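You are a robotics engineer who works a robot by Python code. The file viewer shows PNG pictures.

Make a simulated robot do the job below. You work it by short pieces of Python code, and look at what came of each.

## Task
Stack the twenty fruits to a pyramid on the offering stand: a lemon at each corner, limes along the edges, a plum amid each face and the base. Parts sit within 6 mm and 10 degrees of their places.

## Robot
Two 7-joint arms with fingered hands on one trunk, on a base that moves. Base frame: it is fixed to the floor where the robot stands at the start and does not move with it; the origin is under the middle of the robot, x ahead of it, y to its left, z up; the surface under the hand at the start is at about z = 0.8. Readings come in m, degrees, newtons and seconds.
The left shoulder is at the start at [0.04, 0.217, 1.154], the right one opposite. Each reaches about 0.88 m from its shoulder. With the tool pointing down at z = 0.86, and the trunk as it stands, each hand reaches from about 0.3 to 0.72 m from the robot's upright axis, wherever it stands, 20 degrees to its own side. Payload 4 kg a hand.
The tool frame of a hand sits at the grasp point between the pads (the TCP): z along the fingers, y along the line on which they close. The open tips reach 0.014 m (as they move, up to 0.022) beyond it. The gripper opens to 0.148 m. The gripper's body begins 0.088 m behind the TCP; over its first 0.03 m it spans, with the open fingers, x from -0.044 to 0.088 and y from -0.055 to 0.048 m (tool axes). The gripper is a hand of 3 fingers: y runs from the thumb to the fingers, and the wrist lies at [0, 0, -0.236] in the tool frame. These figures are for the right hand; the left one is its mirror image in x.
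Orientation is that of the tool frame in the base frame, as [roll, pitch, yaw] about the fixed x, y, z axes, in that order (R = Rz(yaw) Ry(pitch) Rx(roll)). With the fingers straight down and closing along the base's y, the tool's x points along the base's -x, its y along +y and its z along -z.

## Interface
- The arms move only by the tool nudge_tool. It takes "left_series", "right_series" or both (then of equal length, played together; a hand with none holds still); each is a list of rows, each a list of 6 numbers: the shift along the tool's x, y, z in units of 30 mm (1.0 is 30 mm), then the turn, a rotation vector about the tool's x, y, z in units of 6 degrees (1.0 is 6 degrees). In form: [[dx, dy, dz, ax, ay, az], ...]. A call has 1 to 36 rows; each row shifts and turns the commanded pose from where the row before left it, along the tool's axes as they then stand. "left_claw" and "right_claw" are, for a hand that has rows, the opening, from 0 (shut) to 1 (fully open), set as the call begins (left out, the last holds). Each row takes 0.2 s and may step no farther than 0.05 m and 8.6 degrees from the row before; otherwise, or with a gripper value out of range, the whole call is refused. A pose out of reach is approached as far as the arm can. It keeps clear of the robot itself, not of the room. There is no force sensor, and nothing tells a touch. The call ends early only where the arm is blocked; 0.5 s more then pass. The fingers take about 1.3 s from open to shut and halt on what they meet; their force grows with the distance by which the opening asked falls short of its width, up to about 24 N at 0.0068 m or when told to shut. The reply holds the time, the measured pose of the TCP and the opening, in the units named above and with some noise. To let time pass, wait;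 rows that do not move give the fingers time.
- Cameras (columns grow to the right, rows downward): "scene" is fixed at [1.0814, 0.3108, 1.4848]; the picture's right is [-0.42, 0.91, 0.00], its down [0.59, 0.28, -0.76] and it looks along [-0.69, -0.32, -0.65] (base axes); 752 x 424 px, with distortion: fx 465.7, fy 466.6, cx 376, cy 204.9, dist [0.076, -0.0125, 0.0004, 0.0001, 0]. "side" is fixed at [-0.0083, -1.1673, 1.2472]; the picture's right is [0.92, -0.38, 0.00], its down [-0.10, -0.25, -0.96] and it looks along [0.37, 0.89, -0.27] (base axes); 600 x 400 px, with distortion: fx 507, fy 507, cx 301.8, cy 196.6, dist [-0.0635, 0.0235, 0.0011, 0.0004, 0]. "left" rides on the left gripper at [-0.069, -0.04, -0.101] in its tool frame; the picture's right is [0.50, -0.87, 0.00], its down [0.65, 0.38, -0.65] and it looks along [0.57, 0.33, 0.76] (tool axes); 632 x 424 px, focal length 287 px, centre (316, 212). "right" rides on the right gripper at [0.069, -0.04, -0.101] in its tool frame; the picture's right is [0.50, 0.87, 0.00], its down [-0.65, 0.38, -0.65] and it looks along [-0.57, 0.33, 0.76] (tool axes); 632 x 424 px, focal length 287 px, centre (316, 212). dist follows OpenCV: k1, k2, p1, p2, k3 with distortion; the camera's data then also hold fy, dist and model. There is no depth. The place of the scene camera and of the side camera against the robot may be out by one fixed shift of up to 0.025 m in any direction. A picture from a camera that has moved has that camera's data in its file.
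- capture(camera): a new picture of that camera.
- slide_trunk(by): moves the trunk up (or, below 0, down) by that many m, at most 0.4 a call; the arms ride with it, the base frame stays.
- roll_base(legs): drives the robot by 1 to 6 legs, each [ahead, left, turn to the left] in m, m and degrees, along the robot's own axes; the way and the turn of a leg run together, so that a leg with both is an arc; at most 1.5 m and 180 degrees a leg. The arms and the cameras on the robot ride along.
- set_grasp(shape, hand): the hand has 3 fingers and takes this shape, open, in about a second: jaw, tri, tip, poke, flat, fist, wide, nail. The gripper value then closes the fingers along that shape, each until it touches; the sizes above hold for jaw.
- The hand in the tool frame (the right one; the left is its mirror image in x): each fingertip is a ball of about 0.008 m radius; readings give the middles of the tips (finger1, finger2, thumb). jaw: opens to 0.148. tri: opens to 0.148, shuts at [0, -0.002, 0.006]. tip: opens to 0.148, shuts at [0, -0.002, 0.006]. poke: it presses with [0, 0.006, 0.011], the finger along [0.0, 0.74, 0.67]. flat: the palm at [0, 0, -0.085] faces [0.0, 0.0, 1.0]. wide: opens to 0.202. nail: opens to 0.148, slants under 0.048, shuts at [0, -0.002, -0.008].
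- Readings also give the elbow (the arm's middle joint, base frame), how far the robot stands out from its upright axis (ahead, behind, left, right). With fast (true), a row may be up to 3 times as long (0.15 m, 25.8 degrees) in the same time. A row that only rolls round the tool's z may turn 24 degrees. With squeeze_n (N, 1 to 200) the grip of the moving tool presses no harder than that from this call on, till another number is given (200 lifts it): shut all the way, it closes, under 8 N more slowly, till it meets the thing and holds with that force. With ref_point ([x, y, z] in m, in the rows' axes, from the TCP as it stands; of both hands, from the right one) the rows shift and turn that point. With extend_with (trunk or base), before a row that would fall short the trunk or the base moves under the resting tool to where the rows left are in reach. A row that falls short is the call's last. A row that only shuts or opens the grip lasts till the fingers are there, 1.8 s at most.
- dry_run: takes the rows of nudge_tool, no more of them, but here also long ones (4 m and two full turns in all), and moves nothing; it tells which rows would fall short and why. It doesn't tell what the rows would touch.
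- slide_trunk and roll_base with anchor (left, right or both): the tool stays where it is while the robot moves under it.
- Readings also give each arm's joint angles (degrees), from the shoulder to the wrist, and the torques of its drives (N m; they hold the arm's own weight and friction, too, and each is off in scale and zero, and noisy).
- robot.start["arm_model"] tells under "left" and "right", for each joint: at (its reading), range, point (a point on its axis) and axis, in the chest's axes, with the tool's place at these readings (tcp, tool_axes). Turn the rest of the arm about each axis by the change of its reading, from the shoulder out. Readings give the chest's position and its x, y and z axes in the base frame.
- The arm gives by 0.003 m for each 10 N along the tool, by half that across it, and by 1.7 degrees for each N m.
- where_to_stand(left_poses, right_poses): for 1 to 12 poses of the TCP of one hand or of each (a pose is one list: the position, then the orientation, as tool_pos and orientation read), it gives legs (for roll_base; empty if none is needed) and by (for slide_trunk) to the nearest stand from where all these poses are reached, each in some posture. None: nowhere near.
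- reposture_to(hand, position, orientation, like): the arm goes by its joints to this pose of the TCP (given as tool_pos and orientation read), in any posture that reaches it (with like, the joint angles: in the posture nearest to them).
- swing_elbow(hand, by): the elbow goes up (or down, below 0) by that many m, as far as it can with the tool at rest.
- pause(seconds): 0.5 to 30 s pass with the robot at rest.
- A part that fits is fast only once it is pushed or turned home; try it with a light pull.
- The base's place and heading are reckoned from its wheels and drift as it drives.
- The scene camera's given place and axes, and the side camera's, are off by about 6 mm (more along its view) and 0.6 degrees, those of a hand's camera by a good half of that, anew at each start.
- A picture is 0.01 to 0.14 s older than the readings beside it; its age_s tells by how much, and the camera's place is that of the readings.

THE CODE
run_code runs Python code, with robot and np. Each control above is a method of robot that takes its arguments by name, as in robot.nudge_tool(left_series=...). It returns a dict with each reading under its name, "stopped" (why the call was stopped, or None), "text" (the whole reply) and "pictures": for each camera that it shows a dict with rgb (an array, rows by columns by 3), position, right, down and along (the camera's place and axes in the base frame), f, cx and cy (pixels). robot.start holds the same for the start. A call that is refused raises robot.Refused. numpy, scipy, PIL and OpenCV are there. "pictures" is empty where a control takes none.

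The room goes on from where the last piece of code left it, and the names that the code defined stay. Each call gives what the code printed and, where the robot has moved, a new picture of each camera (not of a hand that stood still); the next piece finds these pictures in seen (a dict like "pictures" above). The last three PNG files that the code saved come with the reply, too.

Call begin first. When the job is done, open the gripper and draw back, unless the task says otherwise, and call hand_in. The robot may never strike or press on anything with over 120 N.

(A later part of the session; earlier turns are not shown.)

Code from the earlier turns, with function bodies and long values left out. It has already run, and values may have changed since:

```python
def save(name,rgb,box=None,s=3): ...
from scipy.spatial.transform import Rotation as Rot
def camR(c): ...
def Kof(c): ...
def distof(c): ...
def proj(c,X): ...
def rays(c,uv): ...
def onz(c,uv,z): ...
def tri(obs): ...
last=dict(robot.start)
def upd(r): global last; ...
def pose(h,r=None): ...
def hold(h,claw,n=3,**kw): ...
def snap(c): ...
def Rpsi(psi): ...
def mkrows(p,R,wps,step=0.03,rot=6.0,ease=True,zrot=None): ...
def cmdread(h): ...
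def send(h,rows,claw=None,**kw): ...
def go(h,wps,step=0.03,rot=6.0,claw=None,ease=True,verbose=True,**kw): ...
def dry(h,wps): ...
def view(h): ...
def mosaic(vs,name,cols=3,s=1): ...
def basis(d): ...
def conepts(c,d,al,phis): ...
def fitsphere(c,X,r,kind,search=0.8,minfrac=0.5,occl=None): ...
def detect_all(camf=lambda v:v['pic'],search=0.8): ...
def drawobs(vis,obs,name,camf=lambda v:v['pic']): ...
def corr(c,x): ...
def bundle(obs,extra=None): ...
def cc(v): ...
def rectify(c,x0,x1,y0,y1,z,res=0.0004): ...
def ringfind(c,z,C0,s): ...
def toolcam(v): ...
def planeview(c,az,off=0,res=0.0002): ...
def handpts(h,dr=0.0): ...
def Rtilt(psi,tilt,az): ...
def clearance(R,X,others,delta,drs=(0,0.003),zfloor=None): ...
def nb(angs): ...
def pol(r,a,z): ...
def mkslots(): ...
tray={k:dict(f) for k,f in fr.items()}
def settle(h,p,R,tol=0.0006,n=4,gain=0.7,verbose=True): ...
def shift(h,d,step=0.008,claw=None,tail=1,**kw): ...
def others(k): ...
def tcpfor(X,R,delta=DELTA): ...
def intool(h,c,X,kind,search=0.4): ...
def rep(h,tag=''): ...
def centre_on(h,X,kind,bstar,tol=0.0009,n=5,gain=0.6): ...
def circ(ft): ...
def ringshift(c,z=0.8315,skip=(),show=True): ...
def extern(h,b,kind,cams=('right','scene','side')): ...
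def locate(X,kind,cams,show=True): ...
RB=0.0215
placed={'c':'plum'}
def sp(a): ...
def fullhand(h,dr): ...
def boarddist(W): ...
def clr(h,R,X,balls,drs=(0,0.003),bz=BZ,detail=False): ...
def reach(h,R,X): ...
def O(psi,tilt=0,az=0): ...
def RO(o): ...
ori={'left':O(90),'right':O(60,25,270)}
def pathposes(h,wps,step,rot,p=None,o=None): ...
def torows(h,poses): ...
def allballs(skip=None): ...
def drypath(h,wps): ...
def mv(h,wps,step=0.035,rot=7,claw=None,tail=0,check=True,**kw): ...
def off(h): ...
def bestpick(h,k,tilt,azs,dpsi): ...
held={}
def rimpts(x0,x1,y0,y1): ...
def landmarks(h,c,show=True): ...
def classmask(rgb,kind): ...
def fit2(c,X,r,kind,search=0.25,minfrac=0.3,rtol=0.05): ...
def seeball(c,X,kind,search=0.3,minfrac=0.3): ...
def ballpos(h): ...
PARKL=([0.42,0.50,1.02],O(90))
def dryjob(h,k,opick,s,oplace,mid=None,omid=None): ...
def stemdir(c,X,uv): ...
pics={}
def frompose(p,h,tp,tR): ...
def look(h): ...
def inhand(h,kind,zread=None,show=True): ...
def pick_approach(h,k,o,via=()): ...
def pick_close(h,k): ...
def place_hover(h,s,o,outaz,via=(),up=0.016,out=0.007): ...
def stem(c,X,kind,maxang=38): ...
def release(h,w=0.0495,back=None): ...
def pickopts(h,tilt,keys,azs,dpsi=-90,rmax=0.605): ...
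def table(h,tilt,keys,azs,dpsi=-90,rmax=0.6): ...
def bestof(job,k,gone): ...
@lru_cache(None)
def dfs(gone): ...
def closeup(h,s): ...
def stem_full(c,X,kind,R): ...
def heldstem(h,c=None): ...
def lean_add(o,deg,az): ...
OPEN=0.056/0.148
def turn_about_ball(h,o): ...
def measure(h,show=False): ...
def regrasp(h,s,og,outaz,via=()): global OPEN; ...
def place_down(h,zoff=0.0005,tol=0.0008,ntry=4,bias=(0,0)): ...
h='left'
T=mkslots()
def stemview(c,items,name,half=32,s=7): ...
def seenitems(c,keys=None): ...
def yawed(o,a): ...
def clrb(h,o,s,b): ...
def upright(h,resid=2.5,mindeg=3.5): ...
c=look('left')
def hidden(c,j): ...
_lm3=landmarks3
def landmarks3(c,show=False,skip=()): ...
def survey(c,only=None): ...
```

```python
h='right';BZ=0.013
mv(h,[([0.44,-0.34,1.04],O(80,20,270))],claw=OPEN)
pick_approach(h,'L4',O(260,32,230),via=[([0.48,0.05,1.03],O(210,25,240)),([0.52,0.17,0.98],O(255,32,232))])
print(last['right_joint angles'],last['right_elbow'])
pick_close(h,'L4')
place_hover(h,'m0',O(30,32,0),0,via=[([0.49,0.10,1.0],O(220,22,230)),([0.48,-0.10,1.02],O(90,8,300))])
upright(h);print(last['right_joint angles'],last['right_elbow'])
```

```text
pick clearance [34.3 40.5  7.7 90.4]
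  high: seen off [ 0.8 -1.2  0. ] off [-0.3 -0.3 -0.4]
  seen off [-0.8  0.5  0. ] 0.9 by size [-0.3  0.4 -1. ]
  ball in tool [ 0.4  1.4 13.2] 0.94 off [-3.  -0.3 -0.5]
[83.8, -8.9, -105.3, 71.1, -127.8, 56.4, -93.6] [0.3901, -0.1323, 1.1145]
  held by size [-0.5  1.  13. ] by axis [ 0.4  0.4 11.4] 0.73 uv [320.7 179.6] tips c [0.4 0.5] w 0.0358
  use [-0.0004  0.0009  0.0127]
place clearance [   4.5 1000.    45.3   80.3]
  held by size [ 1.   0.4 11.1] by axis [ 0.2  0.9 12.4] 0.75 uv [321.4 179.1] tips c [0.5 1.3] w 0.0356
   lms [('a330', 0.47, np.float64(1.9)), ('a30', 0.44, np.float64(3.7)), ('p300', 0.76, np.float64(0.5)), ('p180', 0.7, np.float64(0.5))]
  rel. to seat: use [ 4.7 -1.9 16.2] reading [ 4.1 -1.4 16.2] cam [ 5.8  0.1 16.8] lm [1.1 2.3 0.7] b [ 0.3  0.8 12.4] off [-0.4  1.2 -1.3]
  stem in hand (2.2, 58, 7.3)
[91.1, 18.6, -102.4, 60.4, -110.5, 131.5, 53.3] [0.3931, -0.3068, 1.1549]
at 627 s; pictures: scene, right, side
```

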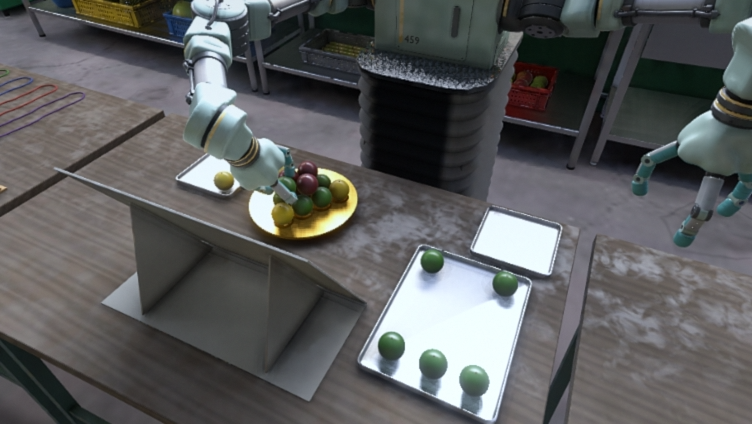

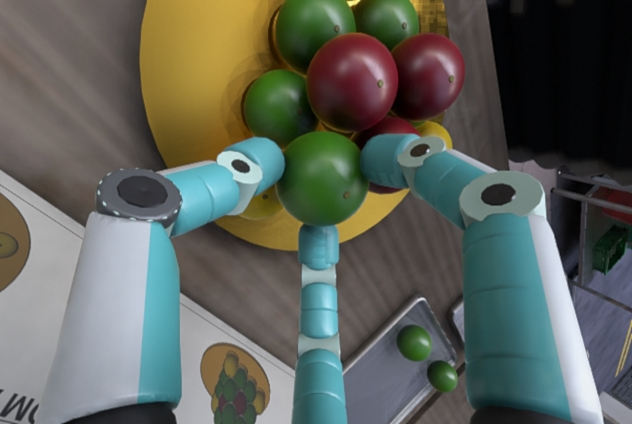

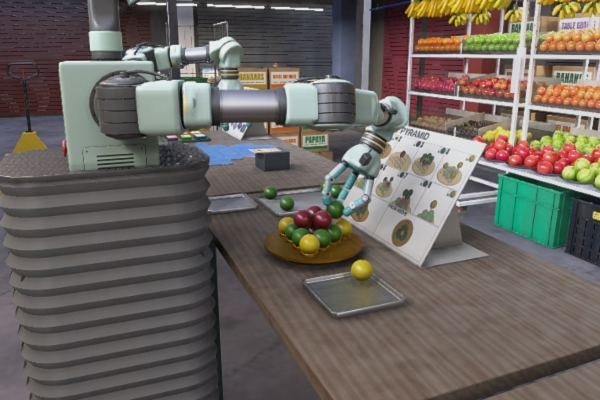

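```python
def hidden(c,j):
    v=T[j]-c['position'];dj=np.linalg.norm(v)
    oc=[T[i] for i in placed if i!=j]
    if 'tp' in c:
        for hh,H in held.items():
            if np.linalg.norm(pose(hh)[0]-c['tp'])<0.02 and H.get('s') not in placed: oc.append(c['tp']+c['tR'].apply(H['b']))
    for X in oc:
        w=X-c['position'];di=np.linalg.norm(w)
        if di<dj and np.arccos(np.clip(v@w/dj/di,-1,1))<1.0*np.arcsin(RB/di): return True
    return False
measure(h,True)
place_down(h,zoff=0.0026,bias=(0.0006,0));heldstem(h);closeup(h,'m0');print(landmarks3(pics['m'],True))
```

```text
held by size [ 1.   0.4 11.1] by axis [ 0.2  0.8 12.4] 0.75 uv [321.3 179.1] tips c [0.5 1.3] w 0.0356
   lms [('a330', 0.51, np.float64(1.7)), ('p300', 0.73, np.float64(0.3)), ('p180', 0.71, np.float64(0.6))]
  rel. to seat: use [ 4.4 -1.9 16.2] reading [ 4.1 -1.5 16.3] cam [ 5.7 -0.  16.9] lm [1.4 2.2 0.8] b [ 0.2  0.8 12.4] off [-0.4  1.2 -1.3]
  rel. to seat: use [ 4.4 -2.  16.2] reading [ 4.  -1.6 16.4] cam [ 5.7 -0.1 17. ] lm [1.4 2.2 0.9] b [ 0.3  0.8 12.4] off [-0.4  1.2 -1.3]
  rel. to seat: use [-0.3 -0.2  8.4] reading [0.3 1.  8.9] cam [-0.5  0.7  9.2] lm [-0.2  1.2  1. ] b [ 0.2  0.8 12.3] off [-0.6  1.8  1.3]
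  rel. to seat: use [0.3 0.4 7.7] reading [0.8 1.2 7.6] cam [1.2 2.6 8.6] lm [1.  2.5 1. ] b [ 0.2  0.8 12.3] off [-0.8  1.9 -0. ]
  rel. to seat: use [ 2.2 -0.7  4.9] reading [3.  0.5 4.1] cam [2.6 1.9 6.1] lm [0.6 3.1 1.2] b [ 0.2  0.8 12.3] off [ 1.3  1.4 -0.5]
  rel. to seat: use [ 1.7 -0.5  4.5] reading [2.5 0.7 3.6] cam [2.1 2.1 5.6] lm [0.6 3.  1.2] b [ 0.2  0.8 12.3] off [1.6 1.3 0.4]
  rel. to seat: use [ 0.5 -0.7  2.8] reading [ 1.7 -0.8  2.6] cam [-0.2  1.   4. ] lm [-0.7  1.9  1.3] b [ 0.2  0.7 12.3] off [ 1.3 -0.4  0.5]
  stem in hand (1.9, 76, 7.7)
   lms [('a330', 0.54, np.float64(1.8)), ('p300', 0.65, np.float64(0.2)), ('p180', 0.71, np.float64(0.9))]
[-0.0007  0.0019  0.0013]
at 630 s; pictures: scene, right, side, a.png
```

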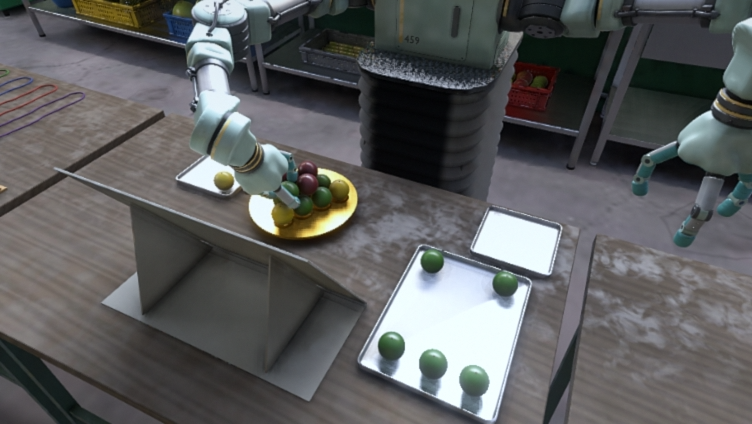

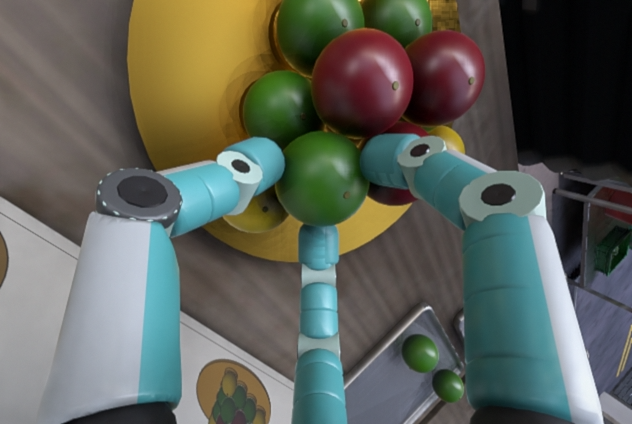

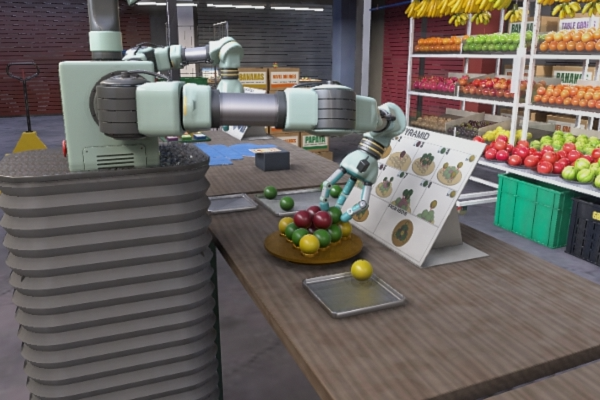

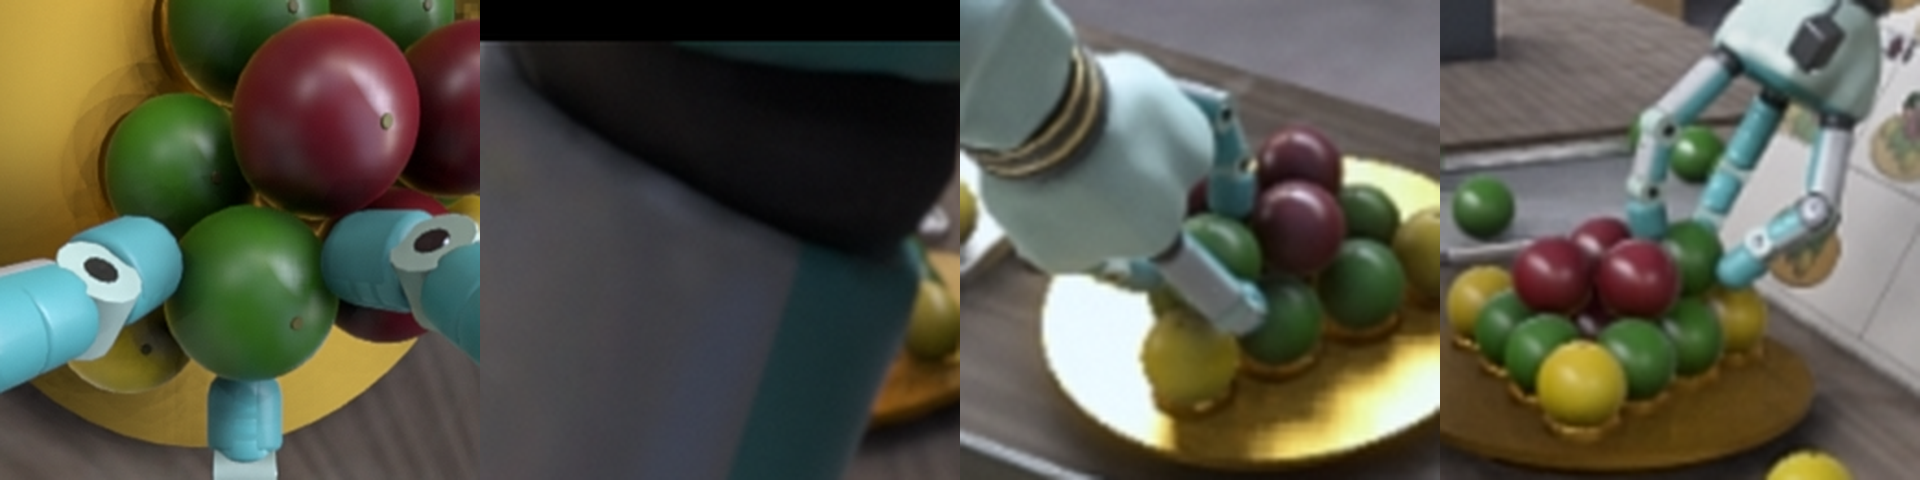

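```python
release(h)
BZ=0.0132;OPEN=0.054/0.148
print(bestpick(h,'L2',29,range(210,275,10),-90))
pick_approach(h,'L2',O(165,29,255),via=[([0.49,-0.05,1.03],O(90,8,300)),([0.48,0.18,1.0],O(160,28,255))])
OPEN=0.056/0.148
print(last['right_joint angles'],last['right_elbow'])
```

```text
a330 0.53 off [0.2 0. ] stem (5.1, -170, 3.3)
    p300 0.75 off [-1.5  1.6] stem (3.7, 173, 9.7)
    p180 0.68 off [-3.2  2.4] stem (3.0, -32, 7.6)
    m0 0.91 off [-0.8  2.2] stem (3.1, 36, 8.4)
[(210, 1.8, 0.582), (220, 1.0, 0.576), (230, 0.8, 0.574), (240, 0.7, 0.577), (250, 0.8, 0.583), (260, 1.2, 0.594), (270, 2.3, 0.608)]
pick clearance [ 50.7   0.9   8.4 167.1]
  high: seen off [-0.8 -0.2  0. ] off [-2.6  2.1  0.9]
  seen off [-0.3  0.8  0. ] 0.83 by size [0.5 0.1 2.1]
  ball in tool [ 0.1  1.3 13.8] 0.8 off [-2.3  1.5 -1.6]
[76.0, -16.2, -91.0, 62.9, -124.4, 67.5, -13.5] [0.3754, -0.0863, 1.0753]
at 646 s; pictures: scene, right, side
```

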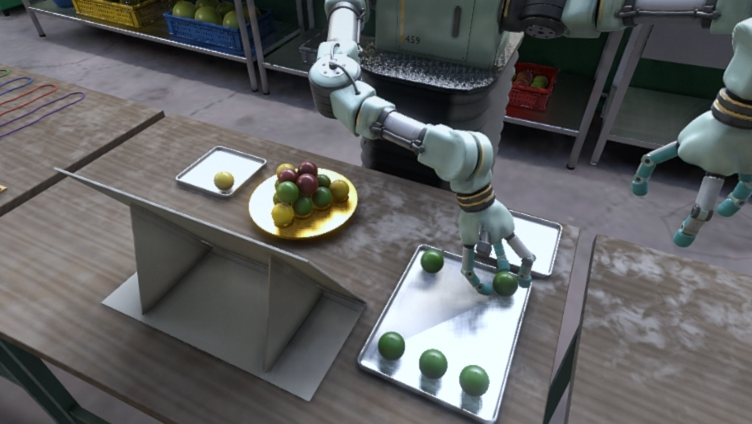

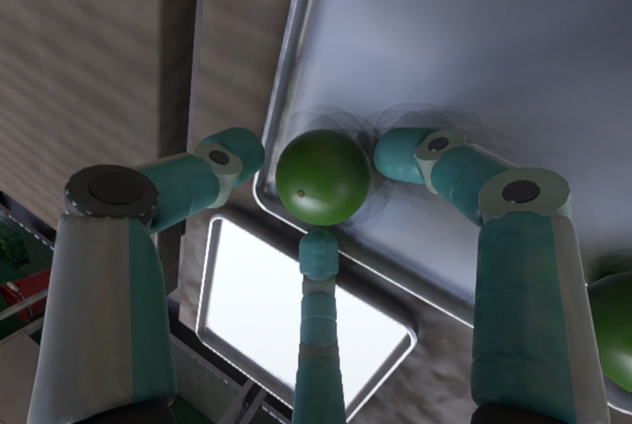

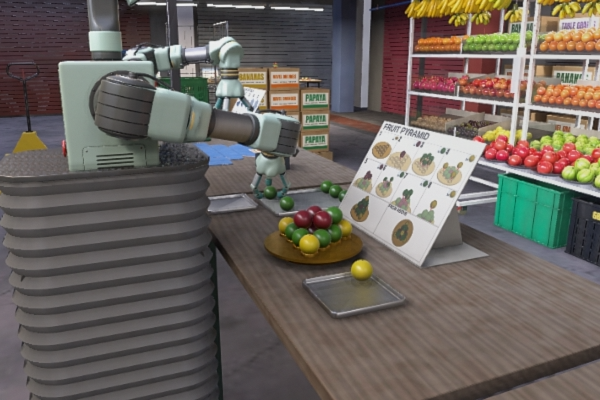

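```python
pick_close(h,'L2')
place_hover(h,'m240',O(150,30,240),240,via=[([0.48,0.12,1.02],O(160,25,250)),([0.44,-0.14,1.02],O(152,28,243))])
upright(h);print(clrb(h,held[h]['o'],'m240',held[h]['b']))
place_down(h,zoff=0.0026,bias=(-0.0003,-0.0005));heldstem(h);closeup(h,'m240');print(landmarks3(pics['m'],True))
BZ=0.0125
```

```text
held by size [ 1.2  1.1 11.2] by axis [ 1.6  0.8 10.5] 0.69 uv [322.9 179.3] tips c [1.5 0.7] w 0.0369
  use [0.0007 0.0014 0.012 ]
place clearance [   3.6 1000.    46.   191.5]
  held by size [ 1.7  0.4 11.1] by axis [ 1.4  0.6 11.4] 0.72 uv [322.2 178.1] tips c [1.5 0.7] w 0.0356
   lms [('a270', 0.57, np.float64(1.0)), ('k120', 0.39, np.float64(0.7)), ('p300', 0.81, np.float64(0.1)), ('p180', 0.35, np.float64(1.1)), ('p60', 0.62, np.float64(1.2))]
  rel. to seat: use [-4.1 -5.4 18.1] reading [-4.6 -5.8 17.6] cam [-3.6 -5.4 19.1] lm [ 0.5 -0.1  1. ] b [ 1.   0.9 12.3] off [ 1.5 -0.4 -1.6]
  stem in hand (4.1, 153, 6.4)
  turn (1.5999999999999996, 0, array([150.    , -13.5744, -26.7071]), array([   3.2, 1000. ,   45.1,  190.7])) from [   3.2 1000.    45.9  191.4]
  stem in hand (2.6, 153, 6.1)
[   3.2 1000.    45.1  190.7]
  rel. to seat: use [-3.3 -5.3 18.1] reading [-4.2 -5.  18.7] cam [-3.1 -5.7 19.1] lm [ 0.1 -0.5  1.2] b [ 0.9  0.8 12.3] off [ 1.7  0.2 -0.5]
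  rel. to seat: use [-0.   0.   5.9] reading [-1.4 -0.5  6.6] cam [0.4 0.8 6.9] lm [0.3 0.8 1.1] b [ 0.9  1.  12.1] off [ 1.6  0.3 -0.6]
  rel. to seat: use [-0.3  0.3  5.8] reading [-1.7 -0.2  6.6] cam [0.1 1.  6.8] lm [0.2 0.7 1.3] b [ 0.4  1.  12.3] off [ 1.8  0.8 -0.6]
  rel. to seat: use [-1.  -0.3  7.1] reading [-2.6 -0.3  7.9] cam [-0.7 -0.7  7.8] lm [ 0.1 -0.4  0.9] b [ 0.9  1.  12.1] off [0.9 1.4 0.7]
  rel. to seat: use [-0.3 -0.7  3.4] reading [-1.7 -0.9  4.4] cam [-0.  -0.8  4.1] lm [ 0.2 -0.1  0.9] b [ 0.9  1.  12.1] off [1.4 0.9 0.2]
  stem in hand (2.4, 131, 6.2)
   lms [('a270', 0.43, np.float64(0.9)), ('p300', 0.83, np.float64(0.1)), ('p60', 0.68, np.float64(1.2))]
[ 0.0002 -0.0001  0.0009]
at 662 s; pictures: scene, right, side, a.png
```

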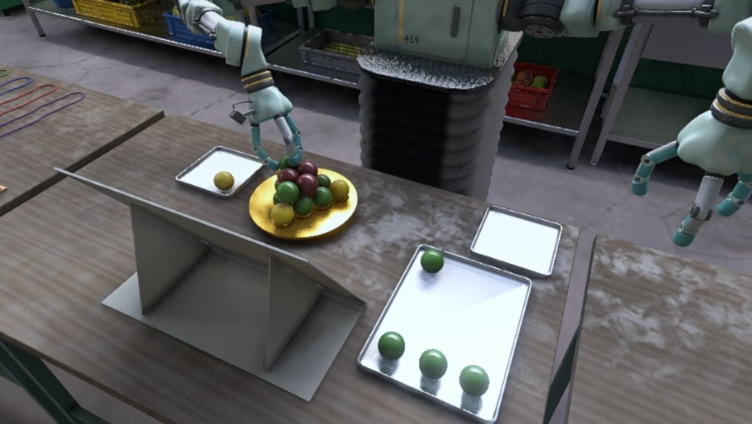

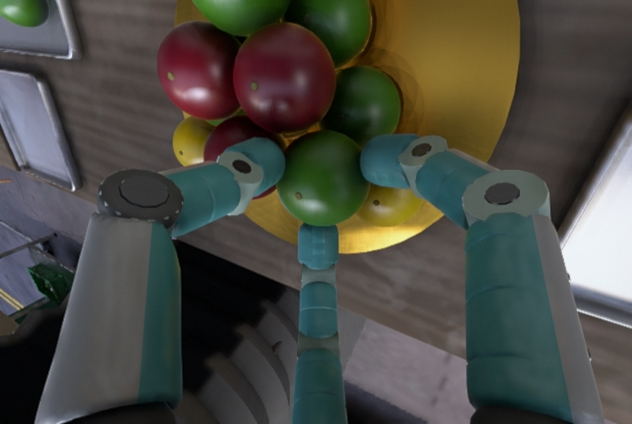

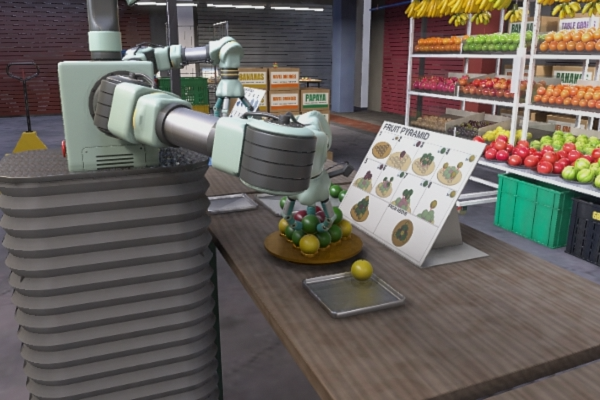

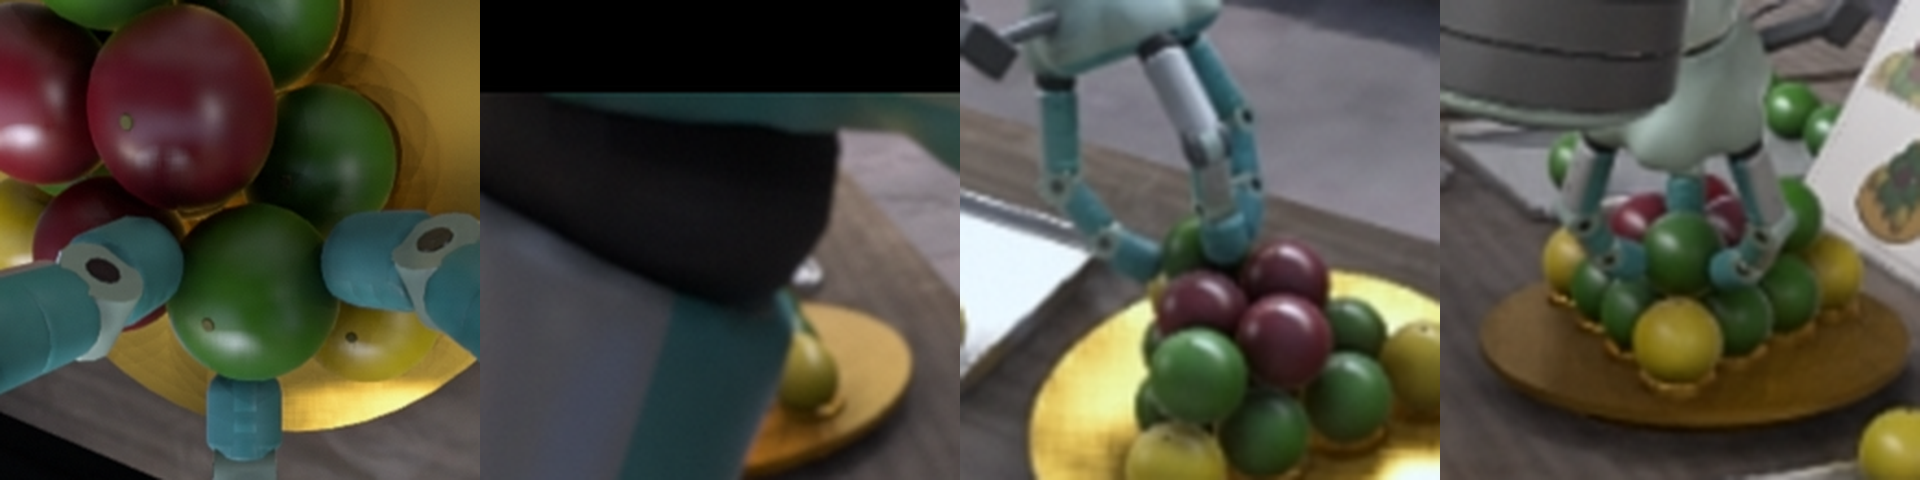

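```python
release(h)
OBS=([0.44,-0.42,1.0],O(60,25,270))
mv(h,[([0.42,-0.32,1.02],O(120,28,250)),OBS],claw=0.7)
h='left'
pickopts('left',32,['L9','L10','L11'],range(90,280,5))
pickopts('left',20,['L9','L10','L11'],range(90,280,5))
for ps in (150,30):
    print(ps,[(t,clr(h,RO(O(ps,t,0)),tray['L3']['X'],allballs('L3'),(0,0.007),detail=True).tolist()) for t in (24,28,32)])
print([(t,clr(h,RO(O(150,t,180)),np.array([0.56,0.235,0.8263]),allballs('L3'),(0,0.004),detail=True).tolist()) for t in (15,20,24)])
```

```text
a270 0.53 off [ 0.4 -1.8] stem (33.1, 48, 3.0)
    p300 0.83 off [ 0.2 -0.8] stem (1.7, 164, 12.1)
    p180 0.47 off [-0.4  0.3] stem (22.3, -82, 7.2)
    p60 0.7 off [0.1 0.8] stem (3.4, -118, 14.6)
    m240 0.89 off [-0.  -0.3] stem (2.5, 95, 7.0)
L9 [(175, 2.5, 0.53)]
L10 [(185, 3.4, 0.529), (180, 3.1, 0.529)]
L11 []
L9 [(180, 5.6, 0.571), (185, 5.1, 0.572), (175, 4.9, 0.571), (190, 4.6, 0.574)]
L10 [(185, 3.6, 0.571), (180, 3.1, 0.571)]
L11 [(175, 5.3, 0.577), (170, 4.8, 0.579), (165, 4.6, 0.582), (145, 4.5, 0.599), (150, 4.4, 0.594)]
150 [(24, [109.3, 3.6, 10.6, 86.1]), (28, [100.1, 2.1, 9.2, 82.1]), (32, [90.7, 0.7, 7.7, 72.8])]
30 [(24, [57.5, 4.0, 10.6, 64.1]), (28, [47.9, 2.6, 9.2, 59.4]), (32, [38.6, 1.3, 7.7, 55.5])]
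[(15, [83.1, 50.6, 9.7, 106.8]), (20, [85.4, 46.1, 6.5, 108.3]), (24, [87.2, 41.9, 3.9, 109.6])]
at 671 s; pictures: scene, right, side
```

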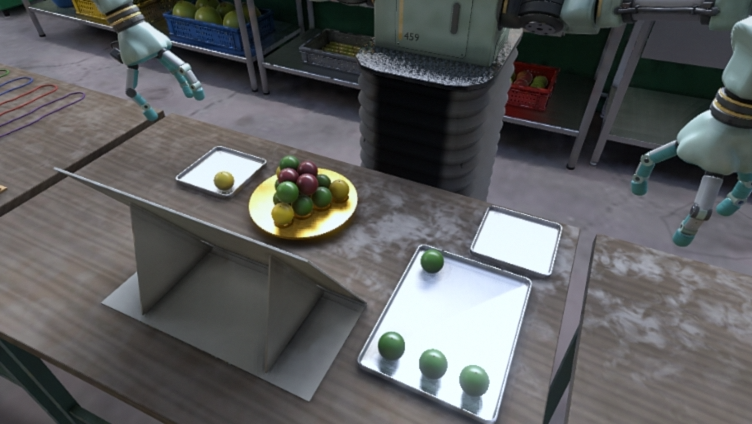

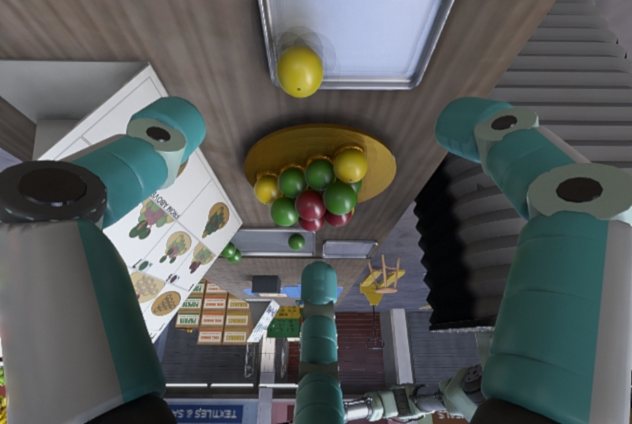

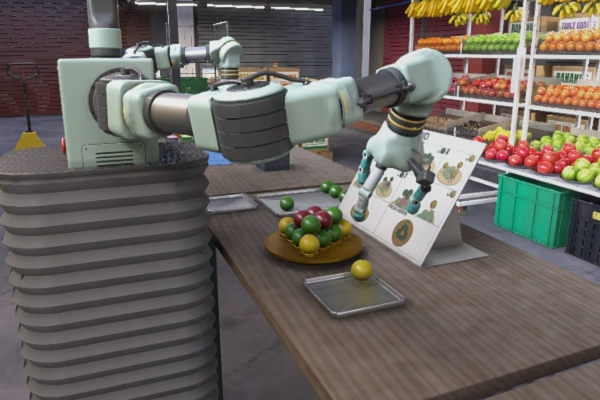

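```python
BZ=0.0125
pick_approach(h,'L3',O(150,27,0),via=[([0.48,0.28,1.0],O(130,15,0))])
c=look(h);s3=seeball(c,tray['L3']['X'],'lime');n,sc=stem_full(c,s3['Xz'],'lime',Rot.from_euler('y',79,degrees=True));print(n,sc)
pick_close(h,'L3')
Xd=np.array([0.56,0.235,0.8263]);od=O(150,22,180);b=held[h]['b'];g=Xd-RO(od).apply(b)
mv(h,[(g+[0,0,0.06],od)],tail=1)
b,c=inhand(h,'lime',held[h]['zread']);held[h]['b']=b;g=Xd-RO(od).apply(b)
mv(h,[(g+[0,0,0.008]-off(h),od)],step=0.012,tail=1,check=False)
b,c=inhand(h,'lime',held[h]['zread']);tp,tR=pose(h);print(tp+tR.apply(b),c['tp']+c['tR'].apply(b))
print(stem(c,c['tp']+c['tR'].apply(b),'lime',40))
```

```text
pick clearance [102.4   2.5   9.5  83.1]
  high: seen off [1.1 0.  0. ] off [-0.2 -0.5  3.4]
  seen off [1.  0.5 0. ] 1.0 by size [ 0.9  0.2 -0.6]
  ball in tool [-0.2 -0.7 12.8] 0.94 off [-0.5 -0.3  0.9]
[0.7208 0.308  0.6209] 1.0591888427734375
  held by size [-0.1 -1.3 13.3] by axis [ 0.6 -0.9 14.4] 0.74 uv [310.7 175.8] tips c [-0.2  0.4] w 0.0387
  use [ 0.0002 -0.0011  0.0137]
  held by size [ 0.9 -1.3 13.7] by axis [ 0.6 -1.5 13.3] 0.74 uv [311.8 176.5] tips c [-0.3  0. ] w 0.0396
  held by size [ 1.1 -1.1 14.3] by axis [ 0.6 -1.4 13.4] 0.72 uv [311.7 176.4] tips c [-0.3  0. ] w 0.0396
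[0.5581 0.2369 0.8359] [0.5571 0.2368 0.8348]
(39.8, 55, 1.8)
at 688 s; pictures: scene, left, side
```

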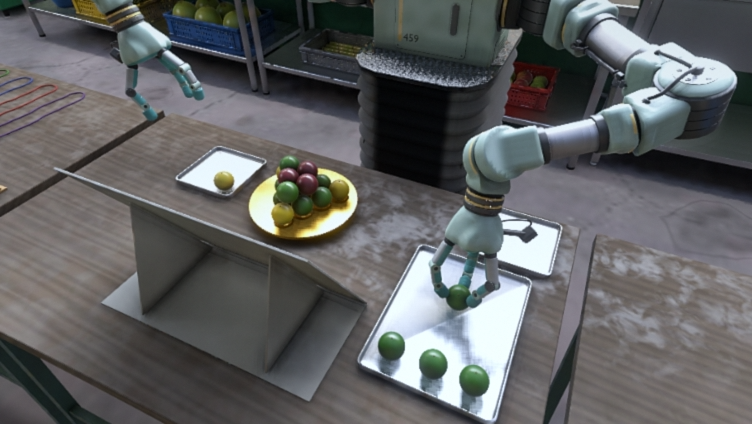

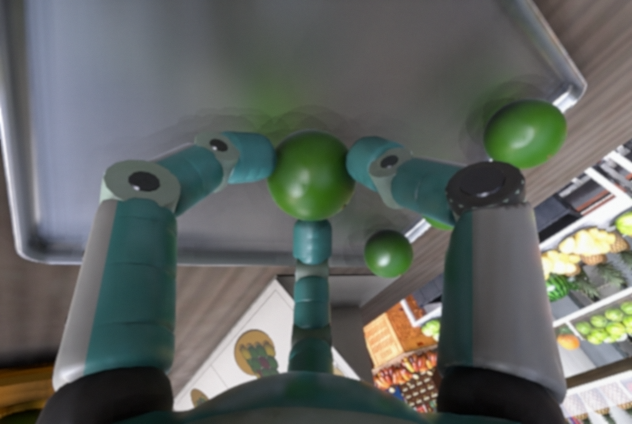

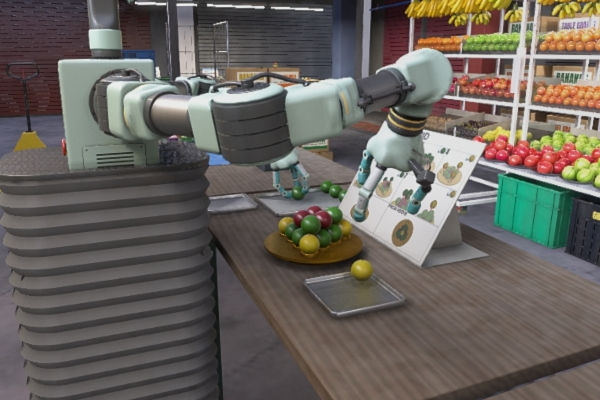

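```python
shift(h,[0,0,-0.0065],step=0.003,tail=1)
for i in range(2):
    b,c=inhand(h,'lime',held[h]['zread'],show=False);tp,tR=pose(h);z=((tp+tR.apply(b))[2]+(c['tp']+c['tR'].apply(b))[2])/2;print(z,b,off(h))
    if z<0.8275: break
    shift(h,[0,0,(0.8266-z)*0.8],tail=1)
X3=c['tp']+c['tR'].apply(b);X3[2]=0.8263
hold(h,0.05/0.148,4);held.pop(h)
shift(h,-RO(ori[h]).apply([0,0,1])*0.04,step=0.008,tail=0)
mv(h,[([0.56,0.235,0.92],O(60))],tail=1)
c=look(h);s3=seeball(c,X3,'lime');print(s3['Xz'],X3)
n,sc=stem_full(c,s3['Xz'],'lime',Rot.from_euler('y',30,degrees=True));print(n,sc,np.degrees(np.arccos(n[2])),np.degrees(np.arctan2(n[1],n[0])))
tray['L3']=dict(X=s3['Xz'],kind='lime')
```

```text
0.8275491071404275 [ 0.0008 -0.0013  0.0137] [-0.0031 -0.0006  0.0012]
0.8274990767455159 [ 0.0008 -0.0013  0.0137] [-0.001  -0.0008  0.0021]
[0.558  0.234  0.8263] [0.5589 0.2352 0.8263]
[0.486  0.02   0.8737] 6.956459045410156 29.103642773125486 2.3566203157415
at 697 s; pictures: scene, left, side
```

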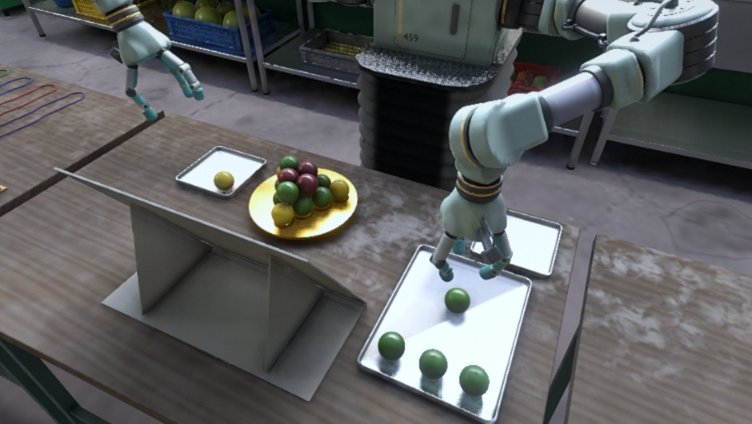

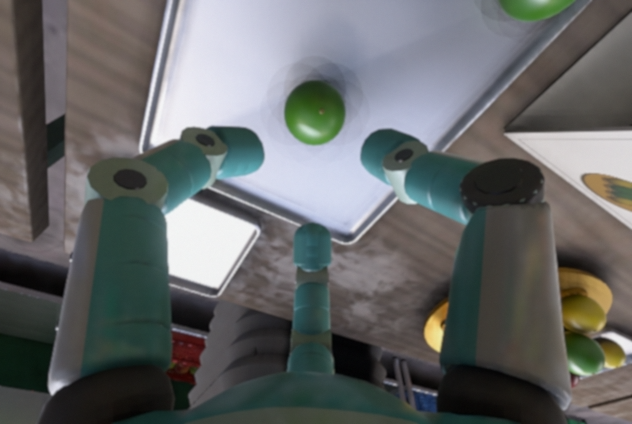

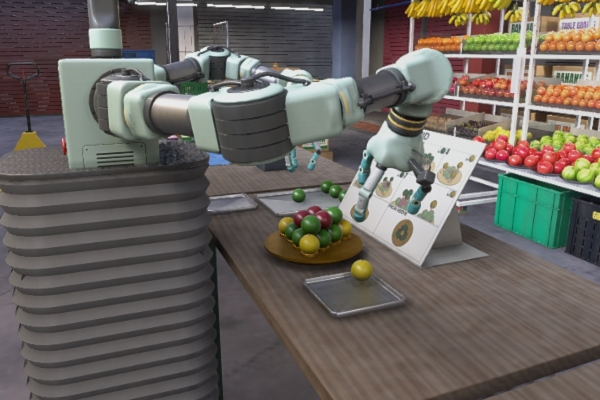

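```python
BZ=0.013
pick_approach(h,'L3',O(92.4,2.9,182.4))
pick_close(h,'L3')
place_hover(h,'m120',O(30,32,120),120,via=[([0.48,0.10,0.99],O(60,20,150))])
upright(h);print(clrb(h,held[h]['o'],'m120',held[h]['b']));print(last['left_joint angles'],last['left_elbow'])
```

```text
pick clearance [ 58.   58.8  18.3 124. ]
  high: seen off [0.6 0.9 0. ] off [0.6 1.1 1.1]
  seen off [0.3 0.6 0. ] 0.99 by size [ 0.1  0.1 -1.1]
  ball in tool [-0.7  0.4 13.1] 0.86 off [-1.  -1.9  3.5]
  held by size [ 1.1 -1.1 13.9] by axis [ 0.8 -1.3 13.3] 0.77 uv [311.7 177. ] tips c [ 0.1 -0.1] w 0.0383
  use [ 0.001  -0.0012  0.0136]
place clearance [   4.5 1000.    45.3  191.1]
  held by size [ 0.7 -1.6 13.9] by axis [ 1.4 -1.2 15.2] 0.58 uv [312.2 175.8] tips c [0.3 0.6] w 0.0368
   lms [('a90', 0.55, np.float64(1.4)), ('p300', 0.6, np.float64(0.5)), ('p60', 0.7, np.float64(0.1))]
  rel. to seat: use [-3.7  7.6 13.8] reading [-3.8  5.8 14.2] cam [-4.   7.6 14.4] lm [-0.3 -0.2  0.7] b [ 0.9 -1.5 14.3] off [ 0.  -1.2  1.6]
  stem in hand (4.5, -102, 6.2)
  turn (2.0, 0, array([ 30.    , -15.5842,  29.6691]), array([   5.9, 1000. ,   45.1,  190.9])) from [   5.5 1000.    46.3  191.8]
  stem in hand (3.1, -107, 6.9)
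[   5.9 1000.    45.1  190.9]
[93.3, 17.1, -104.1, 125.2, -141.3, 66.0, 41.7] [0.3935, 0.2949, 1.1672]
at 714 s; pictures: scene, left, side
```

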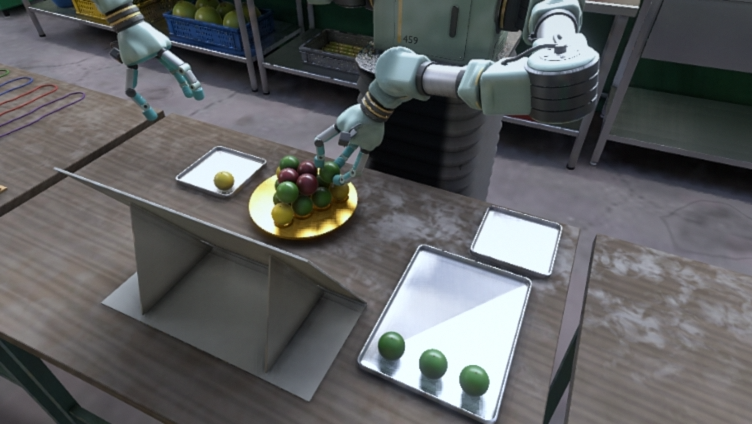

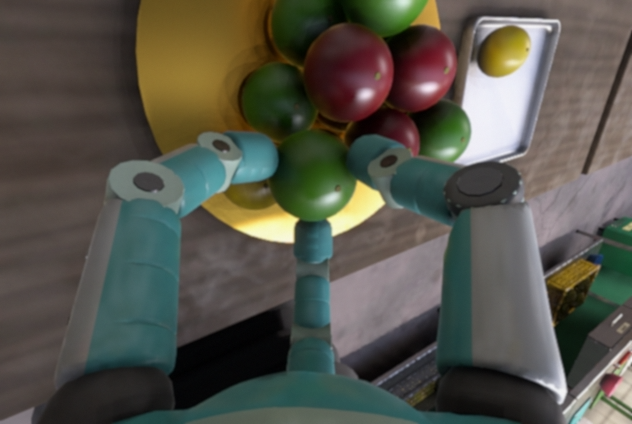

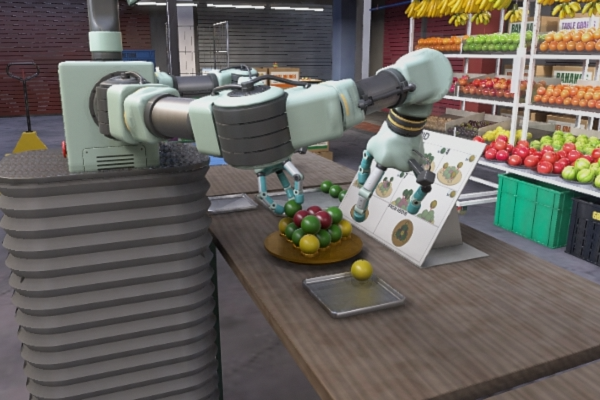

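```python
place_down(h,zoff=0.002,bias=(-0.0002,0.0003));heldstem(h);closeup(h,'m120');release(h)
mv('left',[([0.44,-0.11,1.0],O(90))],claw=0.7,tail=1)
c=look('left');survey(c);print(landmarks3(c,True))
save('b.png',c['rgb'],(200,20,440,220),4)
cr=look('right');cs=look('side');csc=look('scene')
for j in ('m0','m120','m240','p300','p60','p180','k240','k0','k120','a270'):
    ob=[(cc_,o['uv']) for cc_ in (cr,cs,c,csc) if not hidden(cc_,j) for o in [seeball(cc_,T[j],placed[j],0.2,0.4)] if o]
    if len(ob)>1: X,e=tri(ob);print(j,((X-T[j])*1000).round(1),np.round(e,1))
```

```text
rel. to seat: use [-4.3  6.6 12.3] reading [-4.4  5.3 14. ] cam [-4.5  6.7 12.5] lm [-0.2 -0.   0.4] b [ 1.1 -1.4 14.4] off [-0.6 -1.5  1.6]
  rel. to seat: use [0.8 1.2 6.7] reading [0.9 0.6 7.3] cam [-0.   0.8  7.2] lm [-0.9 -0.5  0.6] b [ 0.4 -1.2 13.8] off [ 0.5 -0.5  1.7]
  rel. to seat: use [-1.2  1.3  7.7] reading [-2.7  0.9  9.2] cam [-1.9  1.2  7.9] lm [-1.  -0.1  0.5] b [ 0.5 -1.1 13.8] off [-2.5 -0.   3.6]
  rel. to seat: use [-0.2  1.1  7.6] reading [-0.4 -0.4  8.4] cam [-0.6  1.2  8.1] lm [-0.5 -0.   0.7] b [ 0.5 -1.8 14.2] off [-0.8 -0.6  2.7]
  rel. to seat: use [-0.6  1.2  4.1] reading [ 0.1 -0.2  5.4] cam [-1.4  1.7  4.4] lm [-0.7  0.4  0.6] b [ 0.4 -1.1 13.8] off [-0.2 -0.3  2.7]
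  rel. to seat: use [-1.   0.2  2.1] reading [-0.7 -0.6  3.2] cam [-1.8  1.5  2.2] lm [-0.8  1.3  0.2] b [ 0.5 -1.2 13.7] off [-1.2 -0.3  1.7]
  stem in hand (4.4, -93, 5.8)
    a90 0.44 off [-0.7  1.5] stem (37.9, -75, 1.7)
    p300 0.55 off [-1.8 -0.6] stem (0.9, -104, 11.9)
    p60 0.75 off [-1.4 -0. ] stem (4.6, -110, 11.9)
    m120 0.77 off [-1.3 -0.4] stem (3.9, -3, 7.2)
    a30 0.5 off [0.3 0.3] stem (37.6, 148, 1.9)
    a90 0.45 off [0.4 0.4] stem (37.8, -105, 2.2)
    k120 0.65 off [-0.6  0.6] stem (2.0, 144, 27.1)
    k0 0.64 off [-0.2 -0.3] stem (6.0, -9, 20.9)
    p300 0.56 off [-0.3 -2. ] stem (0.5, 117, 7.5)
    p180 0.67 off [-1.  -2.2] stem (4.9, -19, 6.2)
    p60 0.8 off [ 0.  -0.7] stem (4.0, -114, 9.3)
    m0 0.8 off [-0.3 -0.8] stem (5.5, -17, 7.6)
    m240 0.62 off [-1.1 -2.4] stem (3.6, 45, 3.1)
    m120 0.81 off [-0.1 -1. ] stem (3.9, -3, 6.4)
   lms [('a30', 0.5, np.float64(1.1)), ('a90', 0.45, np.float64(1.2)), ('k120', 0.65, np.float64(1.2)), ('k0', 0.64, np.float64(0.5)), ('p300', 0.56, np.float64(0.9)), ('p180', 0.67, np.float64(1.2)), ('p60', 0.8, np.float64(0.2)), ('m0', 0.8, np.float64(0.3)), ('m240', 0.62, np.float64(1.2)), ('m120', 0.81, np.float64(0.4))]
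[-0.0001 -0.0005  0.0009]
m0 [0.4 0.6 1. ] [0.3 0.3 1.5 0.6]
m120 [-0.7 -0.1 -0.4] [1.5 0.6]
m240 [0.3 0.3 2.1] [0.5 0.1 1.3 0.5]
p300 [0.7 1.  1.7] [0.6 0.1 1.2 0.2]
p60 [-0.5  0.2 -0.3] [1.4 0.5]
p180 [-0.3  0.   1.6] [0.3 1.9 0.8]
k240 [0.6 1.4 0.9] [0.2 0.1]
k0 [0.3 0.7 0.2] [0.9 0.3 1.5 0.6]
k120 [-1.5  0.8 -1.8] [0.8 0.3]
a270 [ 0.4 -2.2  2.2] [0.1 0.1]
at 725 s; pictures: scene, left, side, a.png, b.png
```

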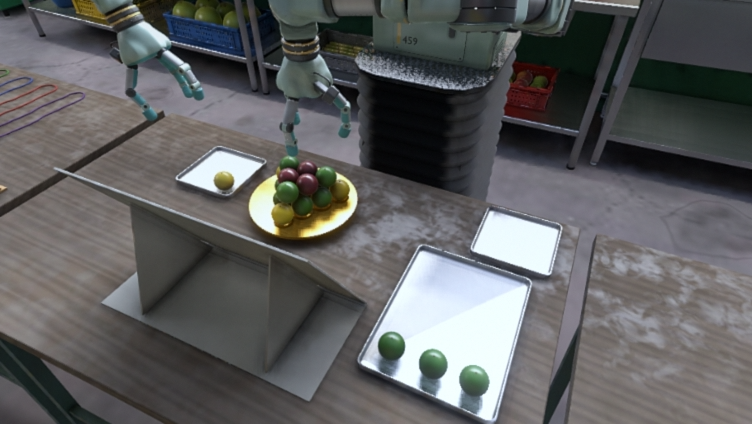

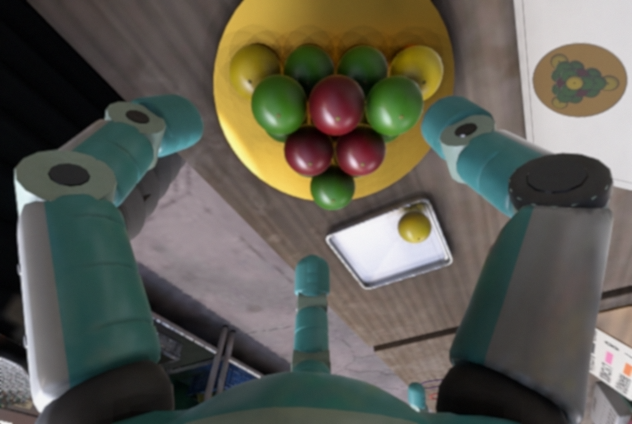

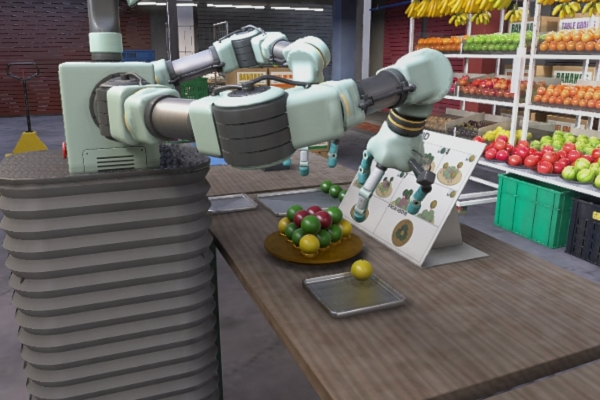

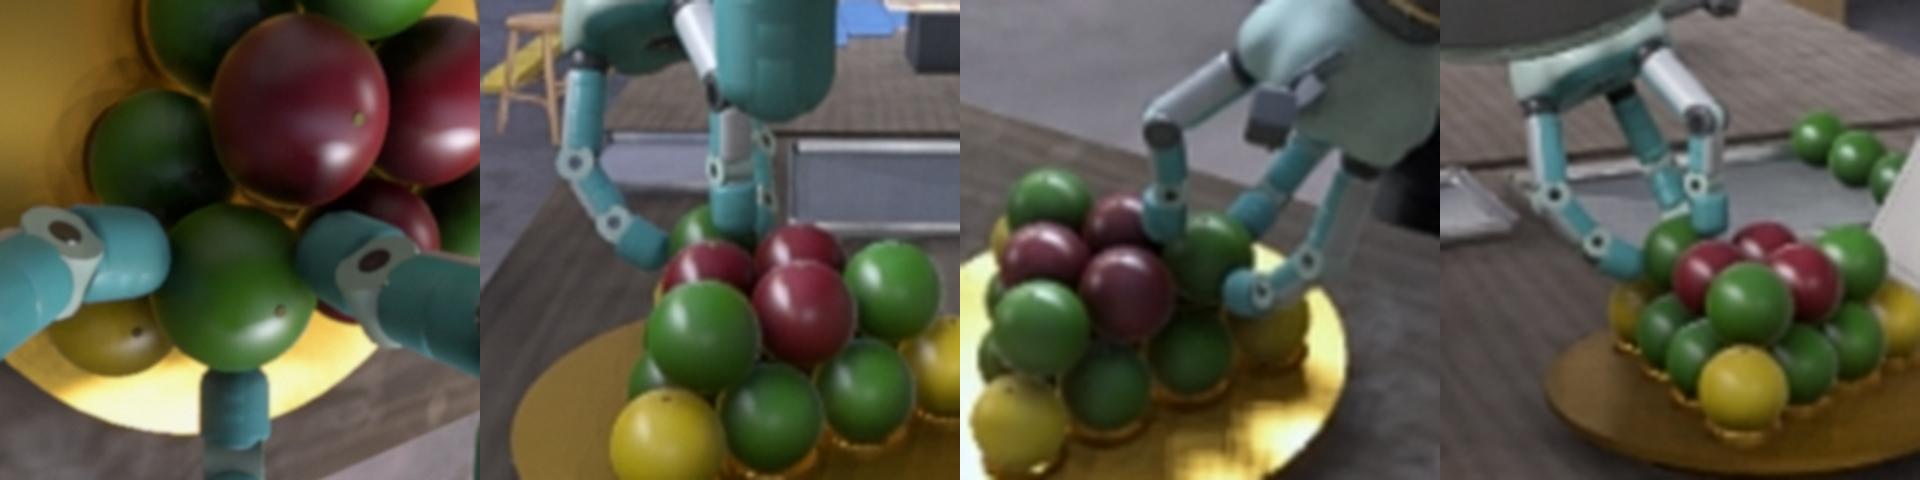

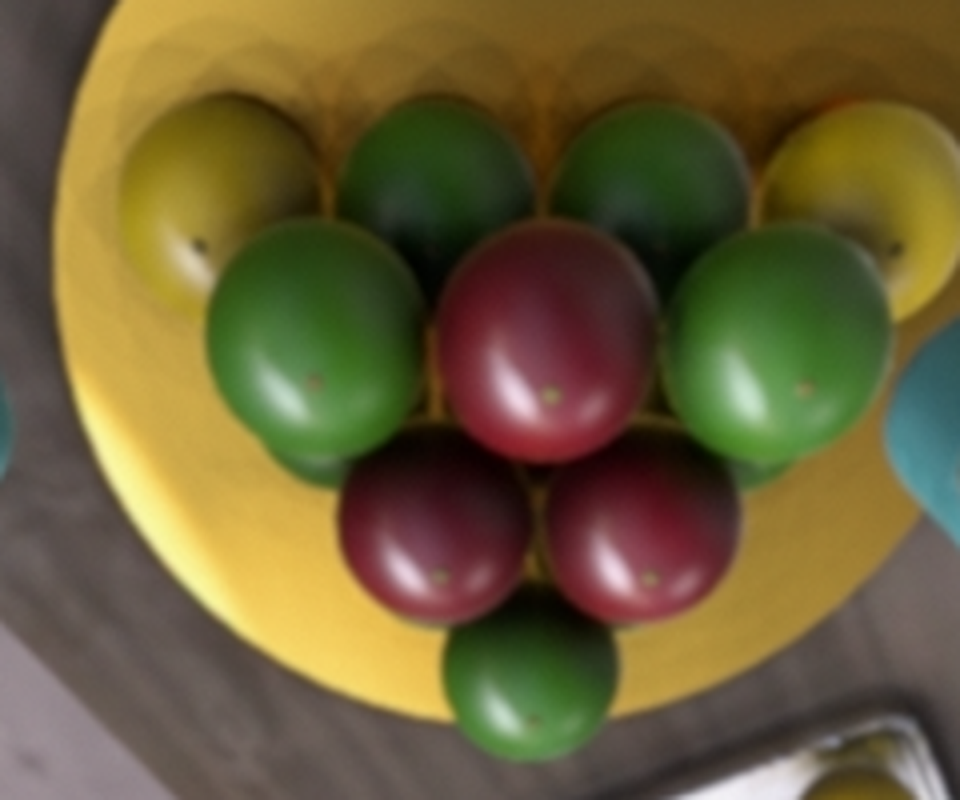

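```python
DZ=0.0358;T=mkslots();BZ=0.0125
print(bestpick(h,'L10',17,range(170,200,5),-90))
print([(az,round(clr(h,RO(O(az-90,17,az)),T['n0'],allballs())*1000,1)) for az in range(100,250,10)])
pick_approach(h,'L10',O(93,17,183),via=[([0.50,0.10,1.02],O(90,10,180))])
pick_close(h,'L10')
place_hover(h,'n0',O(90,17,180),None,via=[([0.55,0.16,1.0],O(90,17,180))])
upright(h);print(clrb(h,held[h]['o'],'n0',held[h]['b']));print(last['left_joint angles'],last['left_elbow'])
```

```text
[(170, -4.4, 0.584), (175, -0.7, 0.583), (180, 3.1, 0.582), (185, 3.7, 0.582), (190, -0.2, 0.583), (195, -3.8, 0.584)]
[(100, np.float64(12.0)), (110, np.float64(10.8)), (120, np.float64(9.8)), (130, np.float64(10.2)), (140, np.float64(11.8)), (150, np.float64(10.2)), (160, np.float64(8.9)), (170, np.float64(8.1)), (180, np.float64(7.9)), (190, np.float64(8.1)), (200, np.float64(8.9)), (210, np.float64(10.2)), (220, np.float64(11.8)), (230, np.float64(10.2)), (240, np.float64(9.8))]
pick clearance [ 5.3 22.3 13.1 79.3]
  high: seen off [-0.7 -0.2  0. ] off [-1.5 -0.   2.1]
  seen off [1.5 0.4 0. ] 1.0 by size [ 1.5  0.2 -0.6]
  ball in tool [-0.3  0.4 12. ] 0.74 off [ 0.5 -1.   1.1]
  held by size [-0.1  0.2 10.6] by axis [ 0.3  0.4 11.2] 0.69 uv [307.9 180.1] tips c [-0.8  2.1] w 0.038
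  use [0.0004 0.0005 0.0115]
place clearance [   7.9 1000.    87.1  162. ]
  held by size [-1.4 -0.2  9.5] by axis [ 0.   0.8 12. ] 0.66 uv [307.1 179.1] tips c [-0.8  2.1] w 0.038
   lms [('a30', 0.4, np.float64(0.6)), ('a90', 0.51, np.float64(0.2)), ('k120', 0.56, np.float64(1.0)), ('p180', 0.35, np.float64(0.5)), ('p60', 0.43, np.float64(0.4)), ('m0', 0.49, np.float64(1.3)), ('m240', 0.48, np.float64(0.6)), ('m120', 0.52, np.float64(0.3))]
  rel. to seat: use [-2.7  3.1 14.8] reading [-1.4  1.8 14.3] cam [-2.5  3.7 15.5] lm [0.4 0.5 0.7] b [-0.3  0.5 11.3] off [-1.  -2.1  1.3]
  stem in hand (3.8, -73, 7.2)
  turn (1.2999999999999998, 0, array([ 90.    , -17.3801,   1.2432]), array([   6.2, 1000. ,   85.3,  161.3])) from [   6.9 1000.    86.1  161.1]
  stem in hand (2.6, -63, 6.7)
[   6.2 1000.    85.3  161.3]
[104.5, -8.1, -102.9, 92.1, -120.8, 91.4, 74.0] [0.3911, 0.1343, 1.2373]
at 744 s; pictures: scene, left, side
```

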